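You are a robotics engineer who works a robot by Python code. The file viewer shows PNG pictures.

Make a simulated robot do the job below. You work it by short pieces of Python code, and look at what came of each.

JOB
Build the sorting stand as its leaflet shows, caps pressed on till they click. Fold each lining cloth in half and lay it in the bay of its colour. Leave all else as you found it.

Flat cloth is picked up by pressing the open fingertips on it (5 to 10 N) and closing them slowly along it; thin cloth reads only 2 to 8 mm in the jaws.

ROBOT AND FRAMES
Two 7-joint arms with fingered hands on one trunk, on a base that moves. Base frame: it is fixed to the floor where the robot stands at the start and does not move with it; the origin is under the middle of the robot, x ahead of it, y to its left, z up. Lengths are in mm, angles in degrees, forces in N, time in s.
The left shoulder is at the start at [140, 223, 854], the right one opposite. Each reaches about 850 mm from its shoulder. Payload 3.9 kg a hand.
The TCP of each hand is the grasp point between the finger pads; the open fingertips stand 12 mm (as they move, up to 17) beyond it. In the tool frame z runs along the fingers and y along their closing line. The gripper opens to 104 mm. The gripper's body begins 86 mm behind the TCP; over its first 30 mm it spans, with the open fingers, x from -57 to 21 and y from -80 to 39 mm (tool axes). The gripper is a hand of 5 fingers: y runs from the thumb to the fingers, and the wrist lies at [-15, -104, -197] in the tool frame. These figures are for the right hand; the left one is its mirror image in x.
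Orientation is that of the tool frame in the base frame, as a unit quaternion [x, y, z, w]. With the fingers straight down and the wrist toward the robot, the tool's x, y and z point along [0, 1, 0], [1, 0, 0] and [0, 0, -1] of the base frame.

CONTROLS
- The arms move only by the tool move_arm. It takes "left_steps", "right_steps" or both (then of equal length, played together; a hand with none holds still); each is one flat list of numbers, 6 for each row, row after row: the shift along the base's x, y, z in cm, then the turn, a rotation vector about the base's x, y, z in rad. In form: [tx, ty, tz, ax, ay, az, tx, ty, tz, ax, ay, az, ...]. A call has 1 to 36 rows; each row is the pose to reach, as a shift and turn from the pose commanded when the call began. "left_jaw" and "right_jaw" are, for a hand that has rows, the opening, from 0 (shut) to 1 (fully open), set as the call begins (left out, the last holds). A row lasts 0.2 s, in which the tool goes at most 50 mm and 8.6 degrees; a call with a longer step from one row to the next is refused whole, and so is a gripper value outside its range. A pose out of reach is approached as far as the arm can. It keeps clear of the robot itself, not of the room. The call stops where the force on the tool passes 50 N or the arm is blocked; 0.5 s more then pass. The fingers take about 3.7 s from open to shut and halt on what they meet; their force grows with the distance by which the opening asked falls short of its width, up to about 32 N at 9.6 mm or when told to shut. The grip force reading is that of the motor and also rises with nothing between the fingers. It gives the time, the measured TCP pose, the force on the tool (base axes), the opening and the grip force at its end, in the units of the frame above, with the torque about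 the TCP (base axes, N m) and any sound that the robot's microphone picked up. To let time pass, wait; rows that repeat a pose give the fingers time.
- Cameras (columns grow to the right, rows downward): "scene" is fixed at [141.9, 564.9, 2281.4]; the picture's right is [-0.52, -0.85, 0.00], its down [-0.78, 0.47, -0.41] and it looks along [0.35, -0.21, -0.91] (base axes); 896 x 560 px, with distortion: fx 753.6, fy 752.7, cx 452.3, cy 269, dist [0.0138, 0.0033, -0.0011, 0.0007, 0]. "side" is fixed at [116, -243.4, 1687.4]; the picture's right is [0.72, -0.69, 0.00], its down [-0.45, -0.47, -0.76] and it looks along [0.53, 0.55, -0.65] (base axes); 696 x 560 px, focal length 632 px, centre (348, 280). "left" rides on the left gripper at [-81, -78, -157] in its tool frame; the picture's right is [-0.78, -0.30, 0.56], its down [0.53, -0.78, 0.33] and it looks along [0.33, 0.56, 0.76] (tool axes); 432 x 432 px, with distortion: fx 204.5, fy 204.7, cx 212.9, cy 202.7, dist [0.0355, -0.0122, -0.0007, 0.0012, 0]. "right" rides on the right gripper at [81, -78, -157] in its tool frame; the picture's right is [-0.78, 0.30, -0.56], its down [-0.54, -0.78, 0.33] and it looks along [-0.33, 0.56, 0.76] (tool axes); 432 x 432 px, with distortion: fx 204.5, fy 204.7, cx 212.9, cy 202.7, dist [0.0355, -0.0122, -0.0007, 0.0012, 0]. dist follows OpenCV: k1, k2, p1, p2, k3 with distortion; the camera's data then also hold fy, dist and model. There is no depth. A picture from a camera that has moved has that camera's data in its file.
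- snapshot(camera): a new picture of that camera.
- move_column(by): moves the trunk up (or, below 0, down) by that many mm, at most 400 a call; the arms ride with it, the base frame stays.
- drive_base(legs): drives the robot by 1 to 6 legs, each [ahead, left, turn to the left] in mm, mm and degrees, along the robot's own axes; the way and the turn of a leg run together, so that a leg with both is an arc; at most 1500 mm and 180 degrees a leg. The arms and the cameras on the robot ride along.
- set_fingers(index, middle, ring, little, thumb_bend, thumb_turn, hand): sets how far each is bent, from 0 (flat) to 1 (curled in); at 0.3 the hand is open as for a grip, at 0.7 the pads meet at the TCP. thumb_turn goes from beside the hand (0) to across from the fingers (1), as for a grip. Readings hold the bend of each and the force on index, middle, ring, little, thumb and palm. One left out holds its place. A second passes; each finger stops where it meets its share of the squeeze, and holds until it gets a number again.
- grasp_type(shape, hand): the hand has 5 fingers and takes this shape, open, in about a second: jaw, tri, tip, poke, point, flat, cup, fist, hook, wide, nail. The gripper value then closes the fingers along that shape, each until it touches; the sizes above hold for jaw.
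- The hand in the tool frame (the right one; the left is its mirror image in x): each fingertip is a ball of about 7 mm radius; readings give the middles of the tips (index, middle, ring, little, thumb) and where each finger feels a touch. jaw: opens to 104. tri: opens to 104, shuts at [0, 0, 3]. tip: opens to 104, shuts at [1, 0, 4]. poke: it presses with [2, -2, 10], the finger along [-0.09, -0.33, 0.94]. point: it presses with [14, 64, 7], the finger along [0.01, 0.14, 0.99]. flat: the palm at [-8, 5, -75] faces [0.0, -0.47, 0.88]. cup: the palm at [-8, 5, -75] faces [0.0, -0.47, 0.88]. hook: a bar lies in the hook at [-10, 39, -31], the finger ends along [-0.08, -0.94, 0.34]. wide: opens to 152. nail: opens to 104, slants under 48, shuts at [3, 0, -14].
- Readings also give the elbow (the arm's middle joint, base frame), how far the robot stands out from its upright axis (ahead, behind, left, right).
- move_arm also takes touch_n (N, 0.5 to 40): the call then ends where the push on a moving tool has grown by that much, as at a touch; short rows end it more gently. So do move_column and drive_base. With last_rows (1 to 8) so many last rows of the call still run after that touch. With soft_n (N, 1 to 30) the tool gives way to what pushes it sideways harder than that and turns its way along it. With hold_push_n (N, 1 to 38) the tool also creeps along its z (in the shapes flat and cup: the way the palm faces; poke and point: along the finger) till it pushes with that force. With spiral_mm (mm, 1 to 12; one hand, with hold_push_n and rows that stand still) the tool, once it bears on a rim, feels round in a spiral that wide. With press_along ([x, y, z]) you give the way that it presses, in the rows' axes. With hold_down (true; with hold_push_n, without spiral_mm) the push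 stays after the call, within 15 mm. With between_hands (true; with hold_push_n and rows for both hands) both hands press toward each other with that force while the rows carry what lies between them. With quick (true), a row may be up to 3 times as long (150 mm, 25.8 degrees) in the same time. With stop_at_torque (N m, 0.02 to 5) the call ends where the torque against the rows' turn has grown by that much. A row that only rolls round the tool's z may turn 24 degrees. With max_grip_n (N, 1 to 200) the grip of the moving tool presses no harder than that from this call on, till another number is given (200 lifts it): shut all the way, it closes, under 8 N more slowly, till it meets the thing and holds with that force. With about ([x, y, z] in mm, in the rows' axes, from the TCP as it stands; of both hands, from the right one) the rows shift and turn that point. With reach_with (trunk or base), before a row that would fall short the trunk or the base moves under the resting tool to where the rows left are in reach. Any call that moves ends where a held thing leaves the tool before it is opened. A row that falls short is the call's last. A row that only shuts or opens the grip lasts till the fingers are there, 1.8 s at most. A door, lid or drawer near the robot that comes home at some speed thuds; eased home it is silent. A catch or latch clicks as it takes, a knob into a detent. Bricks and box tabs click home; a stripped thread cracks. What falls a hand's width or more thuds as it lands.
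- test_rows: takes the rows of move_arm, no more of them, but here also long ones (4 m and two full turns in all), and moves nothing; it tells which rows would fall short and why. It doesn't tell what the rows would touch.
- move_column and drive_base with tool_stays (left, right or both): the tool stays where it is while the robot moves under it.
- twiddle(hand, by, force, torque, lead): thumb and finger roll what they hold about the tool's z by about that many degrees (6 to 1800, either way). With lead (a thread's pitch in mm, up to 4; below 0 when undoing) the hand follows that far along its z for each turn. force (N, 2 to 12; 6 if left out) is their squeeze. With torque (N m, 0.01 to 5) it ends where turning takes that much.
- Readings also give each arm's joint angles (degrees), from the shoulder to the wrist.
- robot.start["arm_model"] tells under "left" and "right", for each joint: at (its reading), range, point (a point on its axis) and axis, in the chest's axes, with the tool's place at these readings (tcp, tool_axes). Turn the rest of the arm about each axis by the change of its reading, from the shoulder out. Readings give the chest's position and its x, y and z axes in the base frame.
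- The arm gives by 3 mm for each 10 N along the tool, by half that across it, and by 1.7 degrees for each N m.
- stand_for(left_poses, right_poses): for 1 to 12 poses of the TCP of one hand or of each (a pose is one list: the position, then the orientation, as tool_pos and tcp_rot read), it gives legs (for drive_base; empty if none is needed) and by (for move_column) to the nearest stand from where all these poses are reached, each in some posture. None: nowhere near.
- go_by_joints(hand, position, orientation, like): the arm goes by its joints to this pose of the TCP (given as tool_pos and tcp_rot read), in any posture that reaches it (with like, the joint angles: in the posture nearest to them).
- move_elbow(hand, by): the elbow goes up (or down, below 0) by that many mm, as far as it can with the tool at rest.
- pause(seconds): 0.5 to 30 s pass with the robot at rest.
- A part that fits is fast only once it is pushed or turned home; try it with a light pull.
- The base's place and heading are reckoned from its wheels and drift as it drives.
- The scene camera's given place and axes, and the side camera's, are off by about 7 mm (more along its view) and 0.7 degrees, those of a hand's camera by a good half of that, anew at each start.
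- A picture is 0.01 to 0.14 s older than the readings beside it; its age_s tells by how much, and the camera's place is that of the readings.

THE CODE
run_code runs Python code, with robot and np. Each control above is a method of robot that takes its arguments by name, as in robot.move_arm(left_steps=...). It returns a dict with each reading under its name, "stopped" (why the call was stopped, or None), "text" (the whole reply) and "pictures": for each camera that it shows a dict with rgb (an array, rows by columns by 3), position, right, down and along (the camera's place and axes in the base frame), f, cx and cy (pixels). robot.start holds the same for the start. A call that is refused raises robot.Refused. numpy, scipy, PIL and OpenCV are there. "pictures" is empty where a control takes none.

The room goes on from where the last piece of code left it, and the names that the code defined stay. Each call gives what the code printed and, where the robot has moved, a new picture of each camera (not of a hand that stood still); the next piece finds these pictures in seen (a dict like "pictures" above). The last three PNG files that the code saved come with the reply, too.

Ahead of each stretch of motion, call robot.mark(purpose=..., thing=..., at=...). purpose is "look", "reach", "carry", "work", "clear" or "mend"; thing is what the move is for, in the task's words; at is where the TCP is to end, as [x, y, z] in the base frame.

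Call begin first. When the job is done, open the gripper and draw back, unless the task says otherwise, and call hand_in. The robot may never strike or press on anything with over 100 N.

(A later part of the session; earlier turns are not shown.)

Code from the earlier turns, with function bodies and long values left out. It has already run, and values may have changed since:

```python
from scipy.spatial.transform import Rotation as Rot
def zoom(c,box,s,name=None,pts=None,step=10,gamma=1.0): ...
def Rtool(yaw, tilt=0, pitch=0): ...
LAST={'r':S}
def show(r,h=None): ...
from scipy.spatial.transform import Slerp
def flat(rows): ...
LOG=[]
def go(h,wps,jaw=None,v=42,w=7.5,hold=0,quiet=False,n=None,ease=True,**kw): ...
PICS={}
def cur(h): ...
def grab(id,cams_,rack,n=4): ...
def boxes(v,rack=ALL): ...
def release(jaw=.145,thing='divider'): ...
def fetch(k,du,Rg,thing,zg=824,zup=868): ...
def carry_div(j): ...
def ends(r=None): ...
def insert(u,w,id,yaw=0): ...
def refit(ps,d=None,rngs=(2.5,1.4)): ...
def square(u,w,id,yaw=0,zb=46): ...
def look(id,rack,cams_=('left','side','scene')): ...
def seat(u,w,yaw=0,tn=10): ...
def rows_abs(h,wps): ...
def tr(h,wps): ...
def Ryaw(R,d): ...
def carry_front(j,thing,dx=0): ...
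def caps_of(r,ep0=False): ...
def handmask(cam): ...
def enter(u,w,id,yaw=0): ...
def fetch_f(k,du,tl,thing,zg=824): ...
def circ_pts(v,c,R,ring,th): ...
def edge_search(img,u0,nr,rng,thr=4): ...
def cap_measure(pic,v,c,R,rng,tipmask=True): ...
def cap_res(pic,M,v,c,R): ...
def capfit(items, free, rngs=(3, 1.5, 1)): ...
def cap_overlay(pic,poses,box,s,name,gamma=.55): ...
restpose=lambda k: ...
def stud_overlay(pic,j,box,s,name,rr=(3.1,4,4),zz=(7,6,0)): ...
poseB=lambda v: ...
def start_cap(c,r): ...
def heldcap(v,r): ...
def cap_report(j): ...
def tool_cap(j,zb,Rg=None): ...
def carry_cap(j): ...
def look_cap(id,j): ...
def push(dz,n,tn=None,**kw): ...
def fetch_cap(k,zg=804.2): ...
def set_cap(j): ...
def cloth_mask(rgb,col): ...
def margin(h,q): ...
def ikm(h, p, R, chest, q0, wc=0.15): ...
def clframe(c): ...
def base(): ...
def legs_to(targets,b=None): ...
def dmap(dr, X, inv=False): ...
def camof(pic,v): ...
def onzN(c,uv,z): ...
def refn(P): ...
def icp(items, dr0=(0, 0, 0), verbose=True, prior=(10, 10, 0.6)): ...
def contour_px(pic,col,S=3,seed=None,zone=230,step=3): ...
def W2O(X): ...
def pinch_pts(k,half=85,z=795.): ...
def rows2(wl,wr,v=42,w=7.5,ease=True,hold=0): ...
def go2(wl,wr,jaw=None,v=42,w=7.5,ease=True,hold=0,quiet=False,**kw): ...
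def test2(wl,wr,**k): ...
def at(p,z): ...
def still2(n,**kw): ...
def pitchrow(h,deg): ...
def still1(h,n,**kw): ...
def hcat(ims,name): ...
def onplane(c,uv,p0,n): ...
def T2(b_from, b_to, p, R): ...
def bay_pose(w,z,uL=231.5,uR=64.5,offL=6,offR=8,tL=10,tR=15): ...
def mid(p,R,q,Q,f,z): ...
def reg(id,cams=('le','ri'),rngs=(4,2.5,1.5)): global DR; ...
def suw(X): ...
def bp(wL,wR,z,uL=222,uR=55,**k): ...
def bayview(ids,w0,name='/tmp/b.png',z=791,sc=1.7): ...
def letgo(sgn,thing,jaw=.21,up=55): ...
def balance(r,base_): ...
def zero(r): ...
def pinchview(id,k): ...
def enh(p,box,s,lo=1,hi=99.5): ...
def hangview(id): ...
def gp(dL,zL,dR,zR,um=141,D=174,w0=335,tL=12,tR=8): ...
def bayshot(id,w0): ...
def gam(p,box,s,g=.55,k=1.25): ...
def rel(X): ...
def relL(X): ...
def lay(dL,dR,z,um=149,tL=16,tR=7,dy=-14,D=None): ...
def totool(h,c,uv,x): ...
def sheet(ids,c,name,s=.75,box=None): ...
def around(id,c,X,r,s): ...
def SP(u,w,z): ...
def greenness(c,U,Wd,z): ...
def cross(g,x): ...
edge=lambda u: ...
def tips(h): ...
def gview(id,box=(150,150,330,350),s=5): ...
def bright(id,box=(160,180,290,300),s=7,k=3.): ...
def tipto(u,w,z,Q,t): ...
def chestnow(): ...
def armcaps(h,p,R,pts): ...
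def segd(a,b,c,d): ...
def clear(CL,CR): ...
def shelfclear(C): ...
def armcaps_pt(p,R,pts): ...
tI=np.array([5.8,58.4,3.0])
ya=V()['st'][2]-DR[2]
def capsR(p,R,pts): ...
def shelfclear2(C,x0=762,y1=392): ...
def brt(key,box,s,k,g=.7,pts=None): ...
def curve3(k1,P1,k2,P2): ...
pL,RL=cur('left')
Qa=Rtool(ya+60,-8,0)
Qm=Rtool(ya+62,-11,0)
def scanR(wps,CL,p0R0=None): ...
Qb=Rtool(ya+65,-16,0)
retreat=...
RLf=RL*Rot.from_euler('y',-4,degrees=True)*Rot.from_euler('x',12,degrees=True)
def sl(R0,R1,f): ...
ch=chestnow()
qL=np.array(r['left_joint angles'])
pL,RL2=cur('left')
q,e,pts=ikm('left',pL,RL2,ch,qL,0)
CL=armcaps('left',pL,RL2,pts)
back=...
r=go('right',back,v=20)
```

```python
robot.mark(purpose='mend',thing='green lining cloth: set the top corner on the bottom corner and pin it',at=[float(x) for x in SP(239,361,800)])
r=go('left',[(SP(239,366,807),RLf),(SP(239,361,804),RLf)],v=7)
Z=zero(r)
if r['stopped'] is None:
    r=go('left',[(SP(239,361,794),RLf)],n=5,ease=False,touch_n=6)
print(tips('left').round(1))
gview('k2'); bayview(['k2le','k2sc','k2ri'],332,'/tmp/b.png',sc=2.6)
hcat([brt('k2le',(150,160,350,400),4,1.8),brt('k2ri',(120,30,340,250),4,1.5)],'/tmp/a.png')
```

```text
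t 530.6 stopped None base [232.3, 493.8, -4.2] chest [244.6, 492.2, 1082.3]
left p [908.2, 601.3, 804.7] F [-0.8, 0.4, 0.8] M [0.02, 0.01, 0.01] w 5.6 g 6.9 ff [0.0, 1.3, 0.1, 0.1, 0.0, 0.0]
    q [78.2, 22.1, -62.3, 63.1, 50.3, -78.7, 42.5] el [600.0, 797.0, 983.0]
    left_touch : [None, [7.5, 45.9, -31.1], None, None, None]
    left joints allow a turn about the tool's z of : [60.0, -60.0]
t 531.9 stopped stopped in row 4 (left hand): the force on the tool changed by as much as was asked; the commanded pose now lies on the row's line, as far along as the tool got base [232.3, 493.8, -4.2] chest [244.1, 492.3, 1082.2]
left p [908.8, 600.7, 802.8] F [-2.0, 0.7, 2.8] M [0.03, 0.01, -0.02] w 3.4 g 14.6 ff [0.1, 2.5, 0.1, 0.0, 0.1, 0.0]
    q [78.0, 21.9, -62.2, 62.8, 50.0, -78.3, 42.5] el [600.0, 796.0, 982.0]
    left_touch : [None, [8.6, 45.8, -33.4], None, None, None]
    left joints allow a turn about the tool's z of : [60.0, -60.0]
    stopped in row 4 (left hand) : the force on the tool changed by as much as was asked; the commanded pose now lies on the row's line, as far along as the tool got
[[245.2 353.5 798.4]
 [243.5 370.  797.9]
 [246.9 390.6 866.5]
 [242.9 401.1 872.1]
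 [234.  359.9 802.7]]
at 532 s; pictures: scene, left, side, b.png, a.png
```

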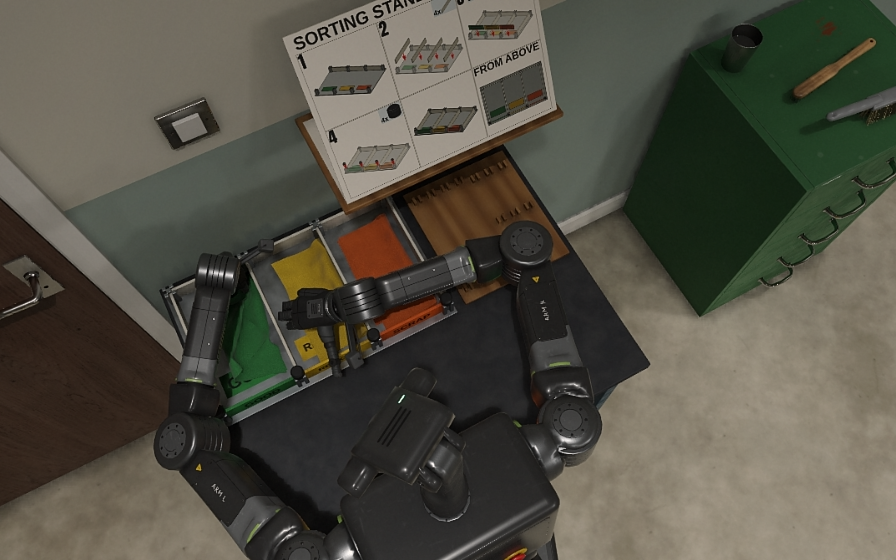

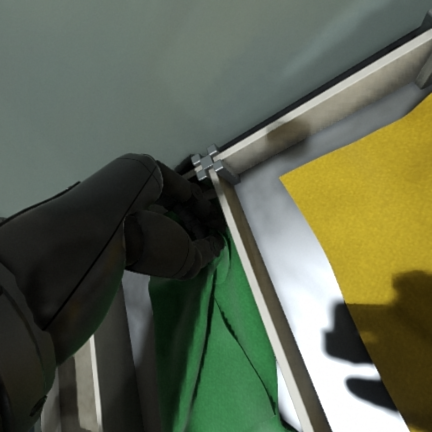

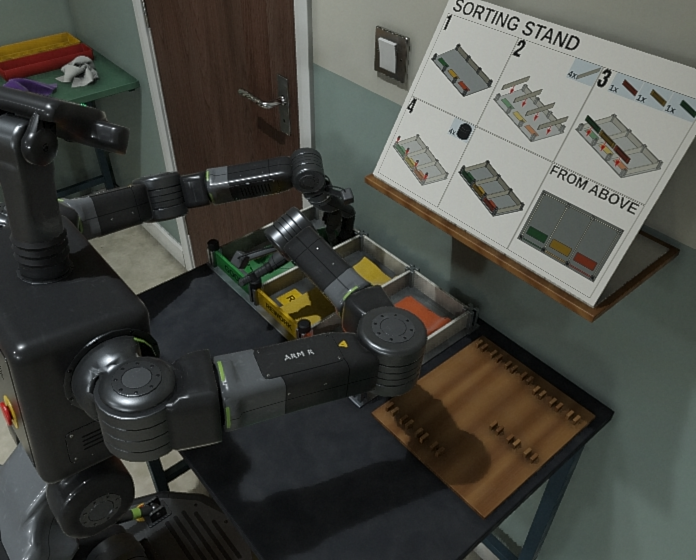

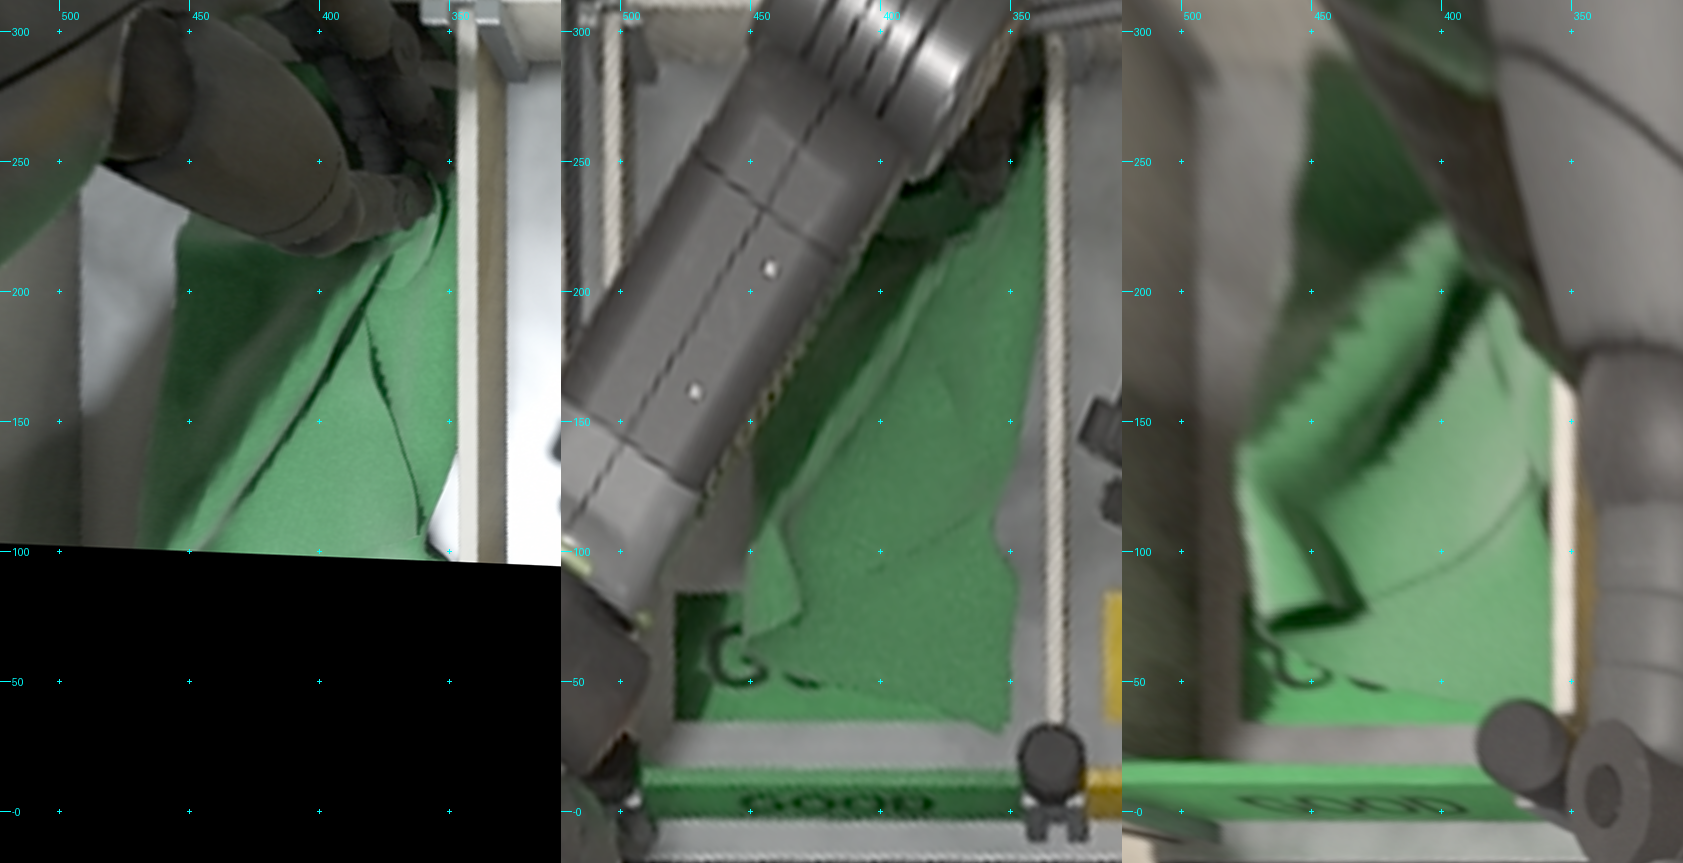

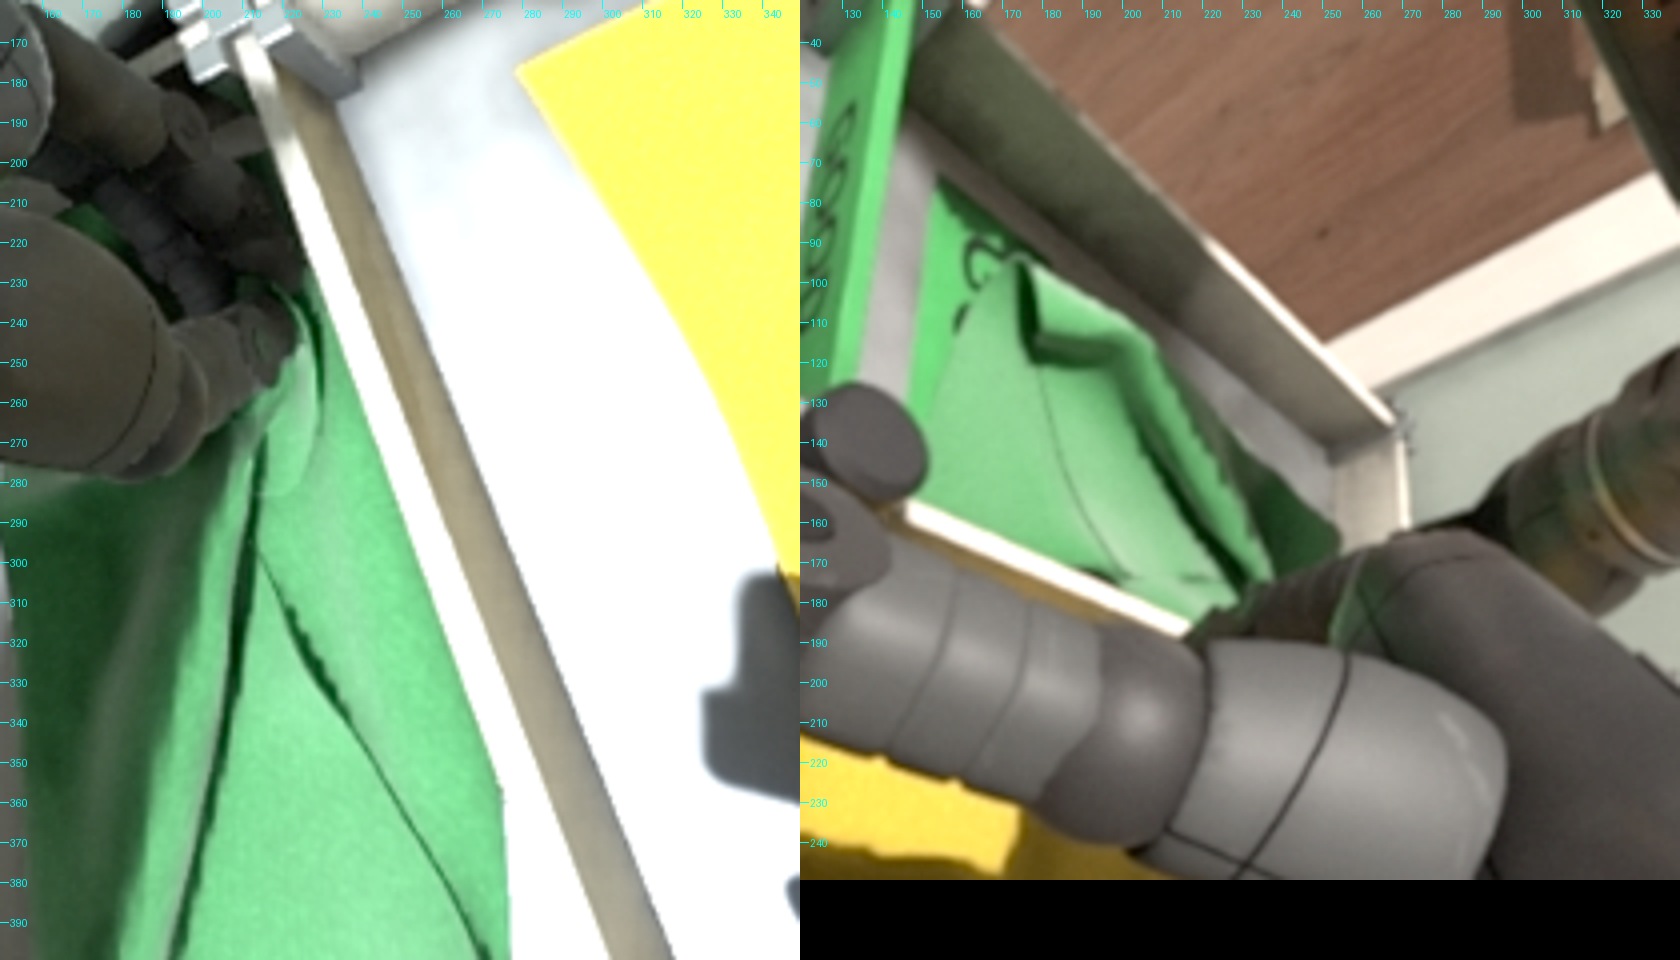

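```python
robot.mark(purpose='mend',thing='green lining cloth: set the top corner on the bottom corner and pin it',at=[float(x) for x in SP(231,362,799)])
r=go('left',[(SP(231,362,803),RLf)],n=2,ease=False)
if r['stopped'] is None:
    r=go('left',[(SP(231,362,793),RLf)],n=4,ease=False,touch_n=7)
print(tips('left').round(1))
gview('k3'); bayview(['k3le','k3sc','k3ri'],332,'/tmp/b.png',sc=2.6)
hcat([brt('k3le',(180,300,330,432),6,1.5),brt('k3ri',(160,130,240,200),10,1.3)],'/tmp/a.png')
ch=chestnow(); r=LAST['r']; qR=np.array(r['right_joint angles']); qL=np.array(r['left_joint angles'])
pL,RL2=cur('left'); q,e,pts=ikm('left',pL,RL2,ch,qL,0); CL=armcaps('left',pL,RL2,pts)
scanR([(tipto(100,345,848,Qb,tI),Qb),(tipto(112,372,832,Qb,tI),Qb),(tipto(116,377,808,Qb,tI),Qb),(tipto(116,377,795,Qb,tI),Qb)],CL)
```

```text
t 532.9 stopped None base [232.3, 493.8, -4.2] chest [244.8, 492.2, 1082.3]
left p [901.2, 603.6, 802.9] F [0.9, -0.4, 1.6] M [0.06, 0.07, -0.01] w 3.2 g 6.7 ff [0.2, 0.0, 0.0, 0.0, 0.0, 0.0]
    q [77.3, 23.4, -62.0, 65.8, 50.0, -79.4, 43.5] el [597.0, 804.0, 980.0]
    left joints allow a turn about the tool's z of : [70.0, -60.0]
t 534.3 stopped stopped in row 4 (left hand): the force on the tool changed by as much as was asked; the commanded pose now lies on the row's line, as far along as the tool got base [232.3, 493.8, -4.2] chest [244.6, 492.2, 1082.2]
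left p [901.2, 602.2, 801.2] F [0.1, 0.2, 2.9] M [0.04, 0.05, -0.02] w 2.9 g 15.2 ff [0.0, 0.0, 0.0, 0.0, 0.1, 0.1]
    q [77.0, 23.3, -61.8, 65.9, 49.7, -79.1, 43.6] el [596.0, 804.0, 978.0]
    left joints allow a turn about the tool's z of : [70.0, -60.0]
    stopped in row 4 (left hand) : the force on the tool changed by as much as was asked; the commanded pose now lies on the row's line, as far along as the tool got
[[238.1 352.9 797.1]
 [236.3 372.  795.9]
 [239.3 391.7 864.8]
 [235.4 402.3 870.4]
 [226.3 360.4 800.3]]
[ 92. 319. 857.] e0 clr 44 fore/fing shelf axis 141
[ 96. 334. 852.] e0 clr 34 fore/fing shelf axis 143
[102. 350. 846.] e0 clr 25 fore/fing shelf axis 144
[109. 367. 837.] e0 clr 16 fore/palm shelf axis 146
[114. 375. 824.] e0 clr 17 fore/palm shelf axis 152
[116. 377. 808.] e0 clr 27 fore/palm shelf axis 161
[116. 377. 795.] e0 clr 36 fore/palm shelf axis 169
at 534 s; pictures: scene, left, side, b.png, a.png
```

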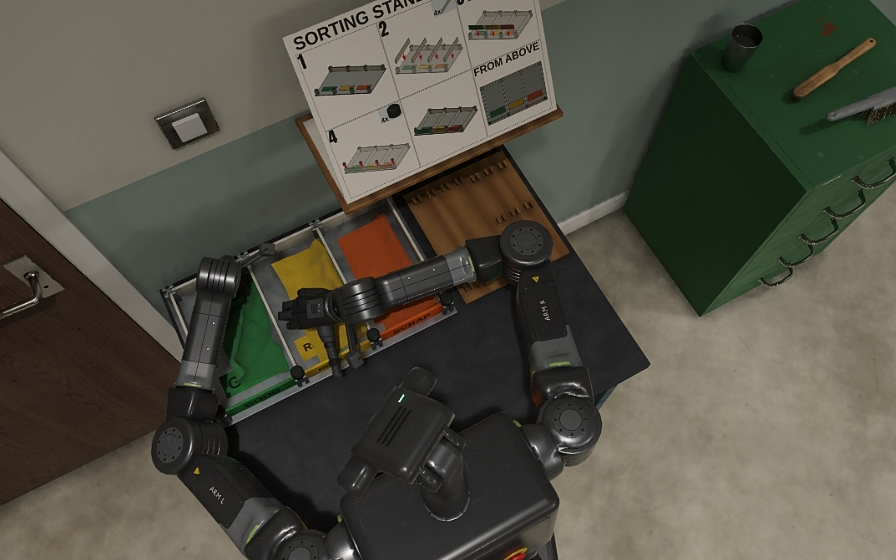

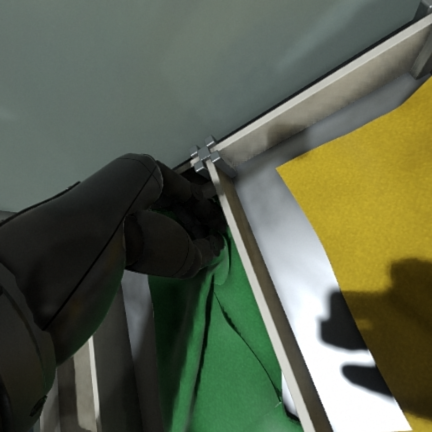

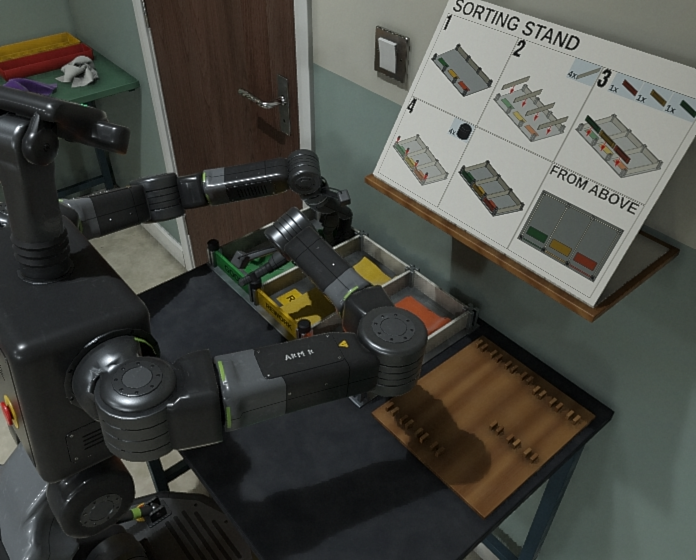

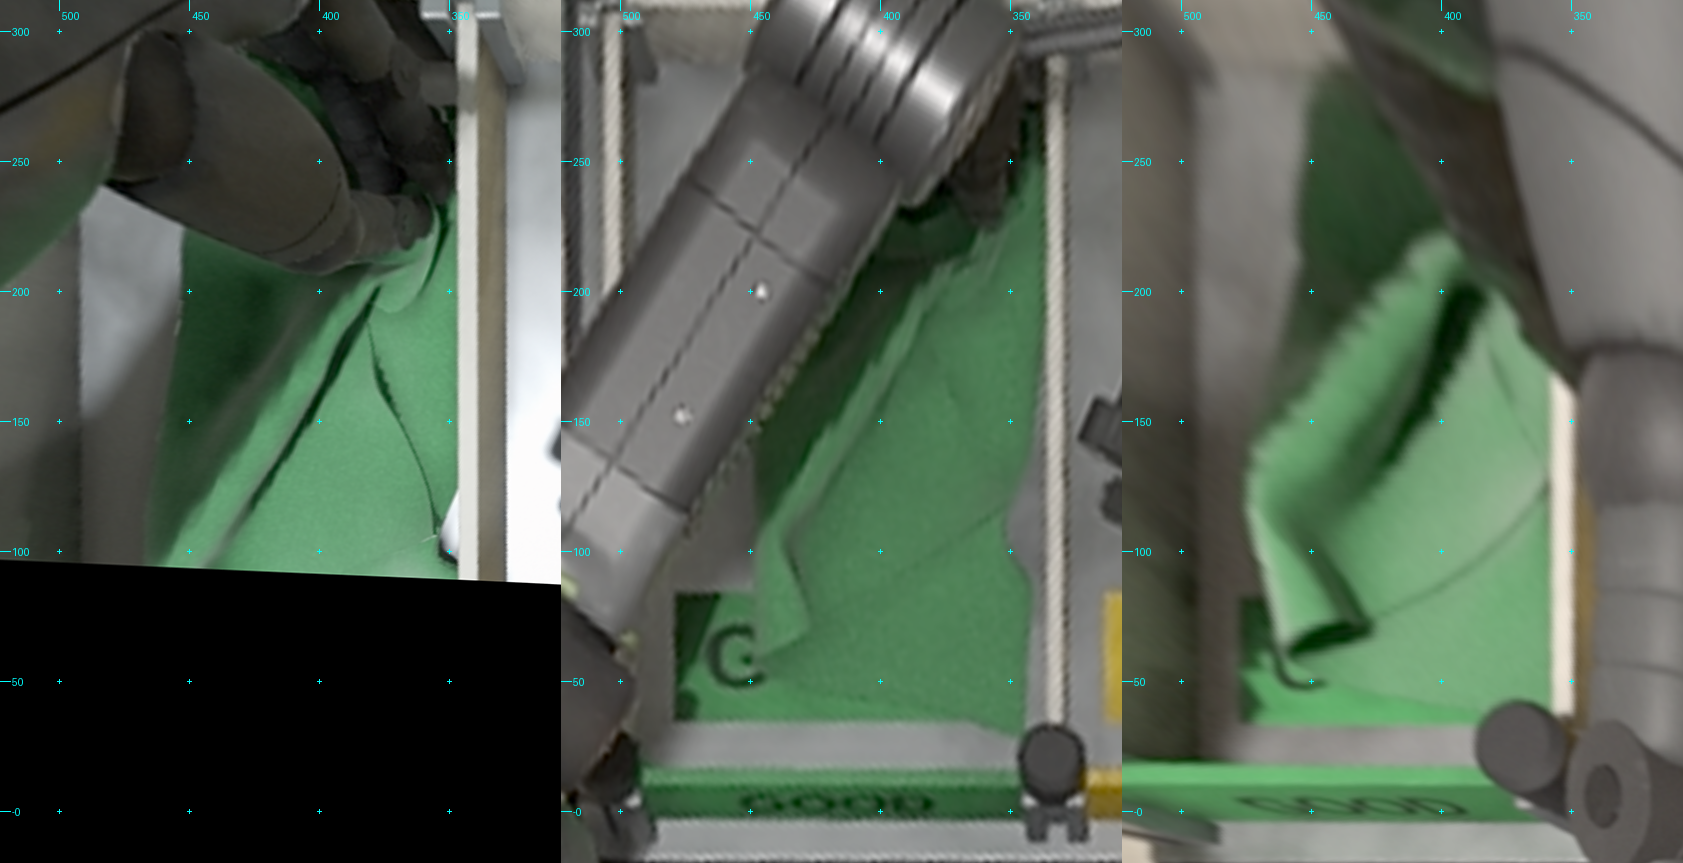

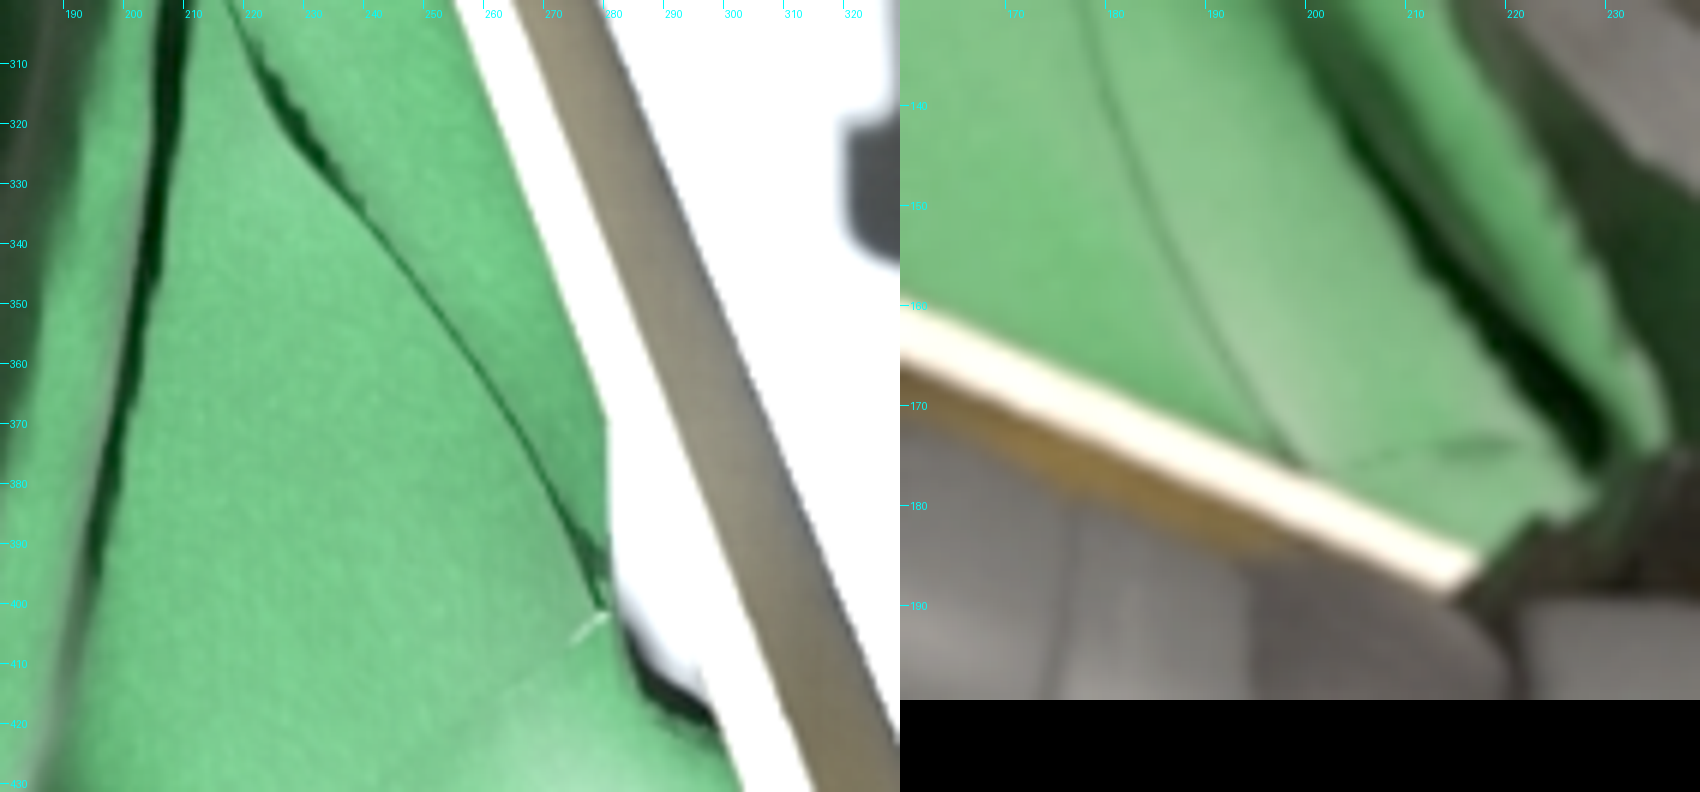

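```python
r=still1('left',3,hold_push_n=7,hold_down=True)
robot.mark(purpose='mend',thing='green lining cloth: draw the top near corner onto the bottom one',at=[float(x) for x in tipto(55,378,795,Qb,tI)])
r=go('right',[(tipto(100,345,848,Qb,tI),Qb),(tipto(113,368,834,Qb,tI),Qb),(tipto(116,369,806,Qb,tI),Qb)],v=20)
ok=r['stopped'] is None and np.linalg.norm(r['right_contact_force'])<1.5
if ok:
    r=go('right',[(tipto(116,369,790,Qb,tI),Qb)],n=5,ease=False,touch_n=2.5)
    T=tips('right'); print(T.round(1)); ok=T[0,2]<799
if ok:
    d=SP(86,374,0)-SP(116,369,0)
    rows=np.array([np.r_[d*f/10,0,0,0] for f in (0,.1,.3,.55,.8,1,1)])
    r=robot.move_arm(right_steps=flat(rows),hold_push_n=3); LOG.append(r); show(r); print(tips('right').round(1))
gview('k4'); bayview(['k4le','k4sc','k4ri'],332,'/tmp/b.png',sc=2.6)
hcat([brt('k4le',(130,200,330,432),4,1.5),brt('k4ri',(100,80,320,300),4,1.5)],'/tmp/a.png')
```

```text
t 535.2 stopped None base [232.3, 493.8, -4.2] chest [244.2, 492.1, 1082.3]
left p [900.7, 602.3, 800.6] F [1.4, 0.0, 6.2] M [0.05, 0.09, -0.02] w 2.9 g 15.1 ff [0.0, 0.0, 0.1, 0.0, 0.0, 0.1]
    q [76.8, 23.4, -61.8, 66.2, 49.6, -78.9, 43.7] el [596.0, 804.0, 977.0]
    left_mean force : [1.1, -0.03, 4.58]
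    left_still pressing with : 7
    right_mean force : [-0.39, 0.01, -0.47]
    left joints allow a turn about the tool's z of : [70.0, -60.0]
t 536.9 stopped None base [232.3, 493.8, -4.2] chest [244.3, 492.6, 1082.5]
right p [762.3, 565.8, 810.1] F [-0.3, 0.1, -0.3] M [0.03, -0.05, 0.02] w 155.0 g 0.0 ff [0.0, 0.1, 0.1, 0.0, 0.0, 0.0]
    q [88.2, 10.2, -91.3, 90.2, 53.9, -56.0, 19.1] el [583.0, 205.0, 1024.0]
    left_still pressing with : 7
    right joints allow a turn about the tool's z of : [120.0, -80.0]
t 538.6 stopped stopped in row 5 (right hand): the force on the tool changed by as much as was asked; the commanded pose now lies on the row's line, as far along as the tool got base [232.3, 493.8, -4.2] chest [243.8, 492.5, 1082.5]
right p [762.1, 564.9, 798.6] F [-0.2, -0.2, 1.0] M [0.13, -0.1, 0.02] w 155.4 g 0.1 ff [0.0, 0.1, 0.0, 0.0, 0.1, 0.1]
    q [86.8, 10.3, -91.7, 89.9, 52.4, -55.0, 19.2] el [582.0, 205.0, 1016.0]
    left_still pressing with : 7
    right joints allow a turn about the tool's z of : [120.0, -80.0]
    stopped in row 5 (right hand) : the force on the tool changed by as much as was asked; the commanded pose now lies on the row's line, as far along as the tool got
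[[115.7 369.  794.6]
 [130.7 362.3 797.6]
 [145.2 356.6 806.4]
 [104.2 295.1 866.4]
 [-37.7 328.8 852.9]]
t 540.2 stopped None base [232.3, 493.8, -4.2] chest [243.6, 492.3, 1082.5]
left p [900.6, 602.4, 800.4] F [0.1, 0.6, 7.3] M [0.06, 0.13, -0.03] w 3.0 g 14.7 ff [0.0, 0.0, 0.1, 0.0, 0.0, 0.1]
    q [76.7, 23.4, -61.8, 65.9, 49.6, -78.8, 43.6] el [596.0, 804.0, 977.0]
right p [735.6, 571.0, 795.4] F [2.9, -0.8, 5.3] M [0.35, -0.23, -0.15] w 157.3 g 0.1 ff [0.1, 0.0, 0.0, 0.0, 0.0, 0.1]
    q [85.5, 10.6, -91.9, 95.3, 47.6, -57.9, 25.0] el [580.0, 203.0, 1009.0]
    left_still pressing with : 7
    right joints allow a turn about the tool's z of : [120.0, -90.0]
[[ 91.4 373.3 792.9]
 [104.1 366.1 795. ]
 [118.5 360.3 803.9]
 [ 76.8 298.6 863.1]
 [-64.8 333.4 849. ]]
at 540 s; pictures: scene, right, side, b.png, a.png
```

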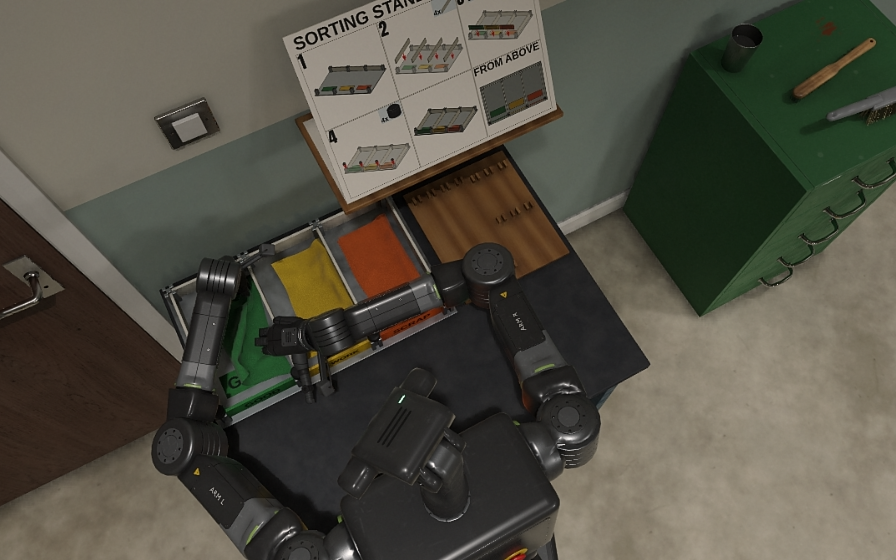

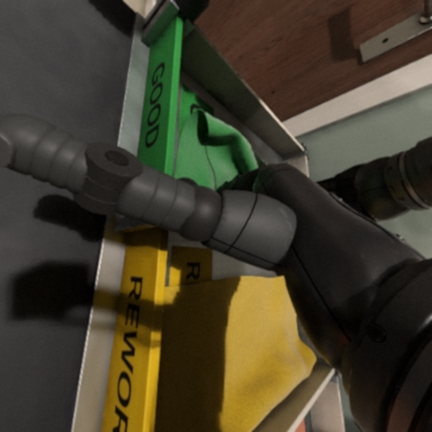

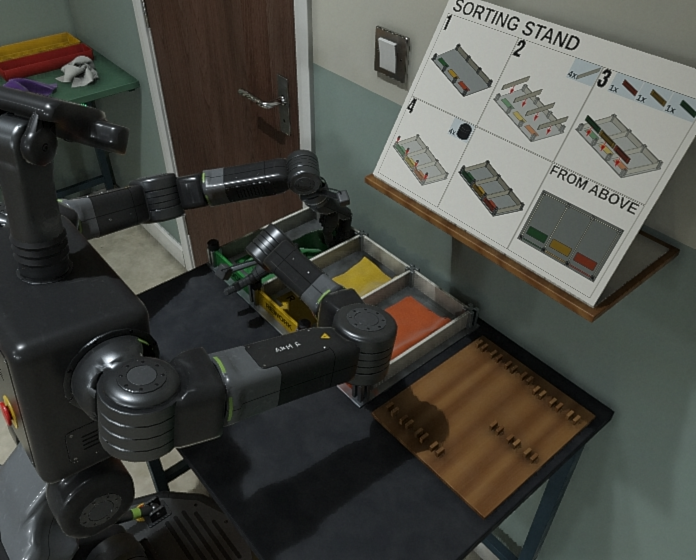

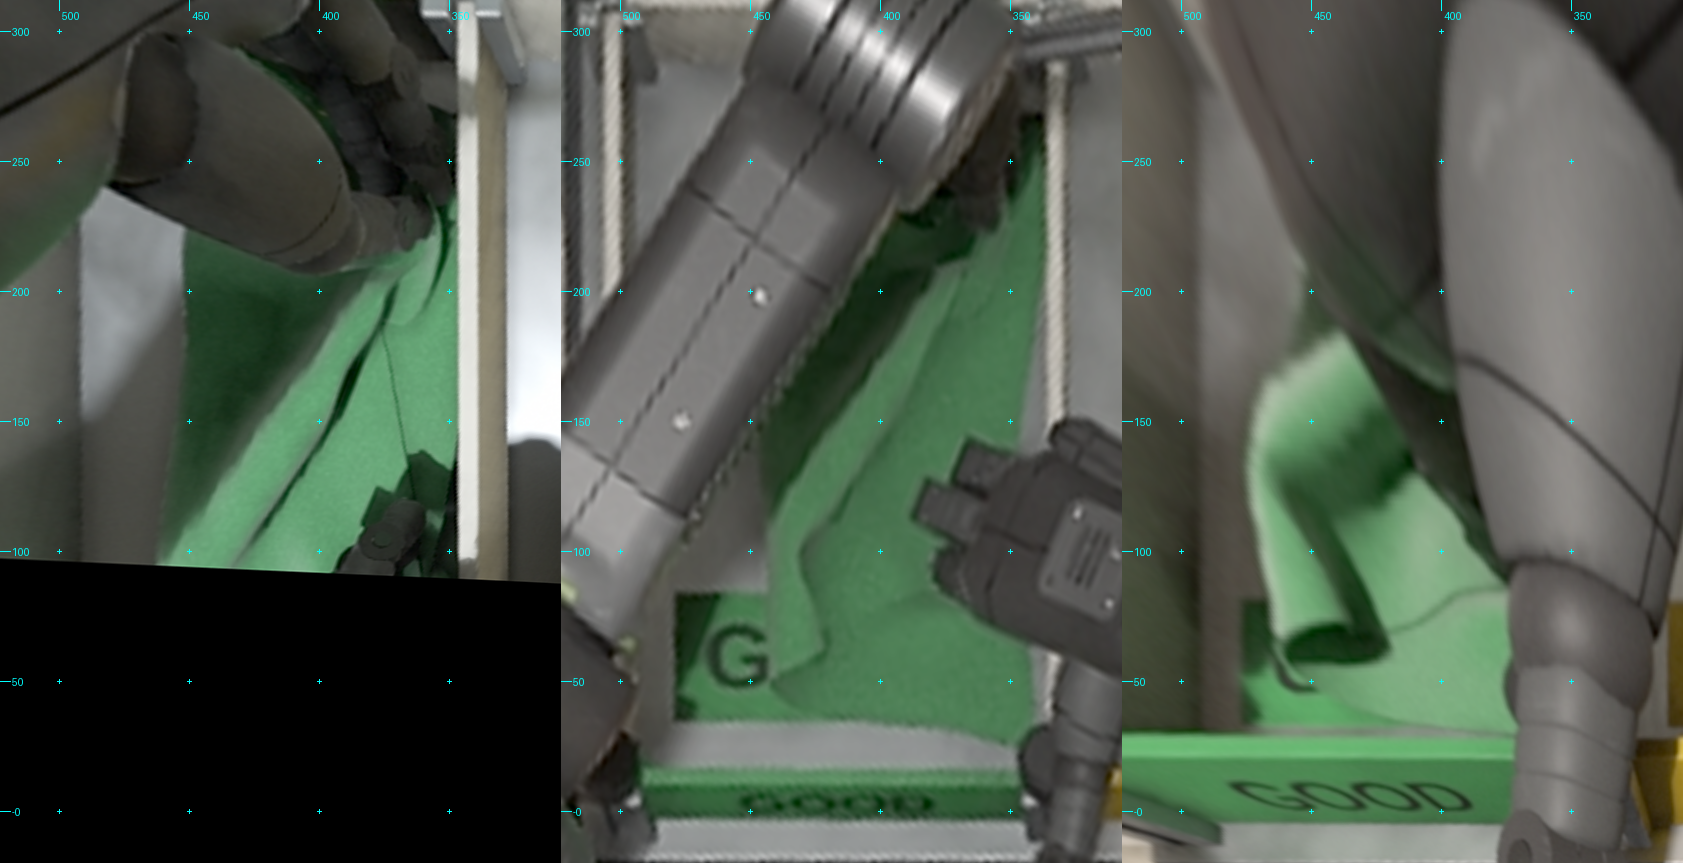

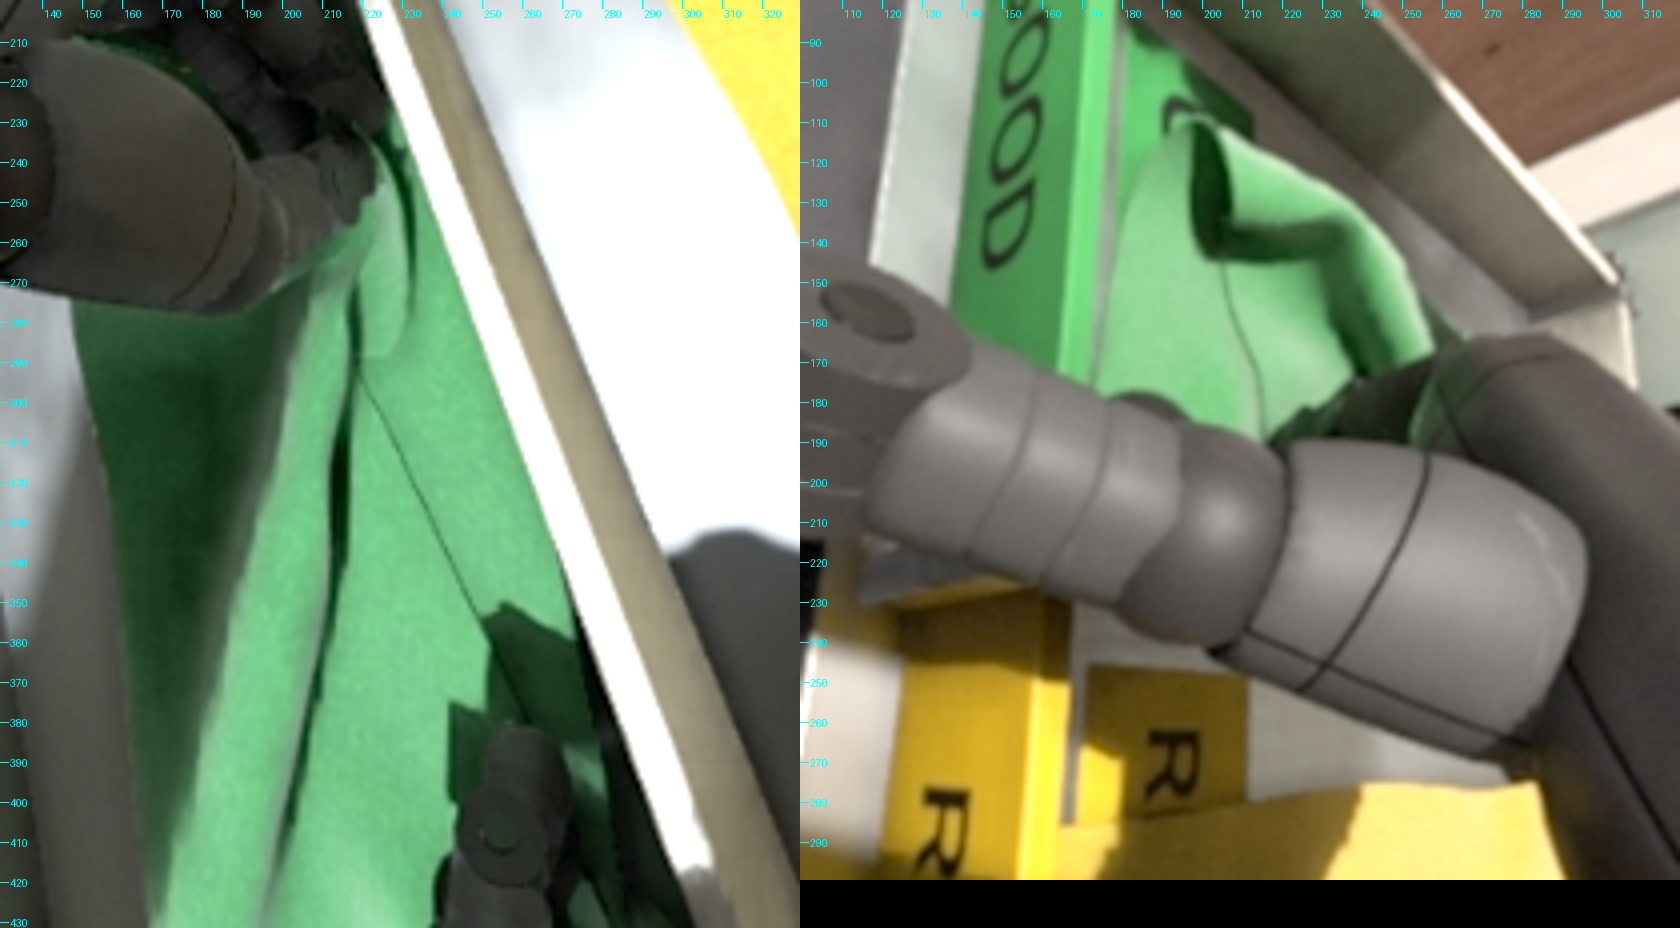

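```python
d=SP(62,377,0)-SP(88,374,0)
rows=np.array([np.r_[d*f/10,0,0,0] for f in (.1,.25,.45,.65,.85,1,1)])
r=robot.move_arm(right_steps=flat(rows),hold_push_n=2.5); LOG.append(r); show(r); print(tips('right').round(1))
gview('k5'); bayview(['k5le','k5sc','k5ri'],332,'/tmp/b.png',sc=2.6)
hcat([brt('k5le',(130,200,330,432),4,1.5),brt('k5ri',(130,60,320,250),5,1.3)],'/tmp/a.png')
```

```text
t 541.9 stopped None base [232.3, 493.8, -4.2] chest [243.5, 492.5, 1082.5]
left p [900.4, 602.6, 800.2] F [-1.0, 0.6, 8.0] M [0.07, 0.14, -0.02] w 3.0 g 15.2 ff [0.1, 0.1, 0.0, 0.0, 0.0, 0.0]
    q [76.7, 23.3, -61.8, 65.9, 49.6, -78.8, 43.6] el [596.0, 804.0, 977.0]
right p [710.8, 575.9, 794.8] F [3.8, 0.0, 4.7] M [0.31, -0.23, -0.2] w 157.8 g 0.1 ff [0.1, 0.0, 0.0, 0.0, 0.1, 0.1]
    q [84.6, 10.7, -92.0, 100.0, 44.5, -60.9, 29.2] el [579.0, 203.0, 1004.0]
    left_still pressing with : 7
    right joints allow a turn about the tool's z of : [120.0, -100.0]
[[ 67.7 376.7 792.8]
 [ 79.  370.1 795.3]
 [ 93.5 363.2 803.4]
 [ 51.6 301.5 862.5]
 [-89.9 336.5 848.4]]
at 542 s; pictures: scene, right, side, b.png, a.png
```

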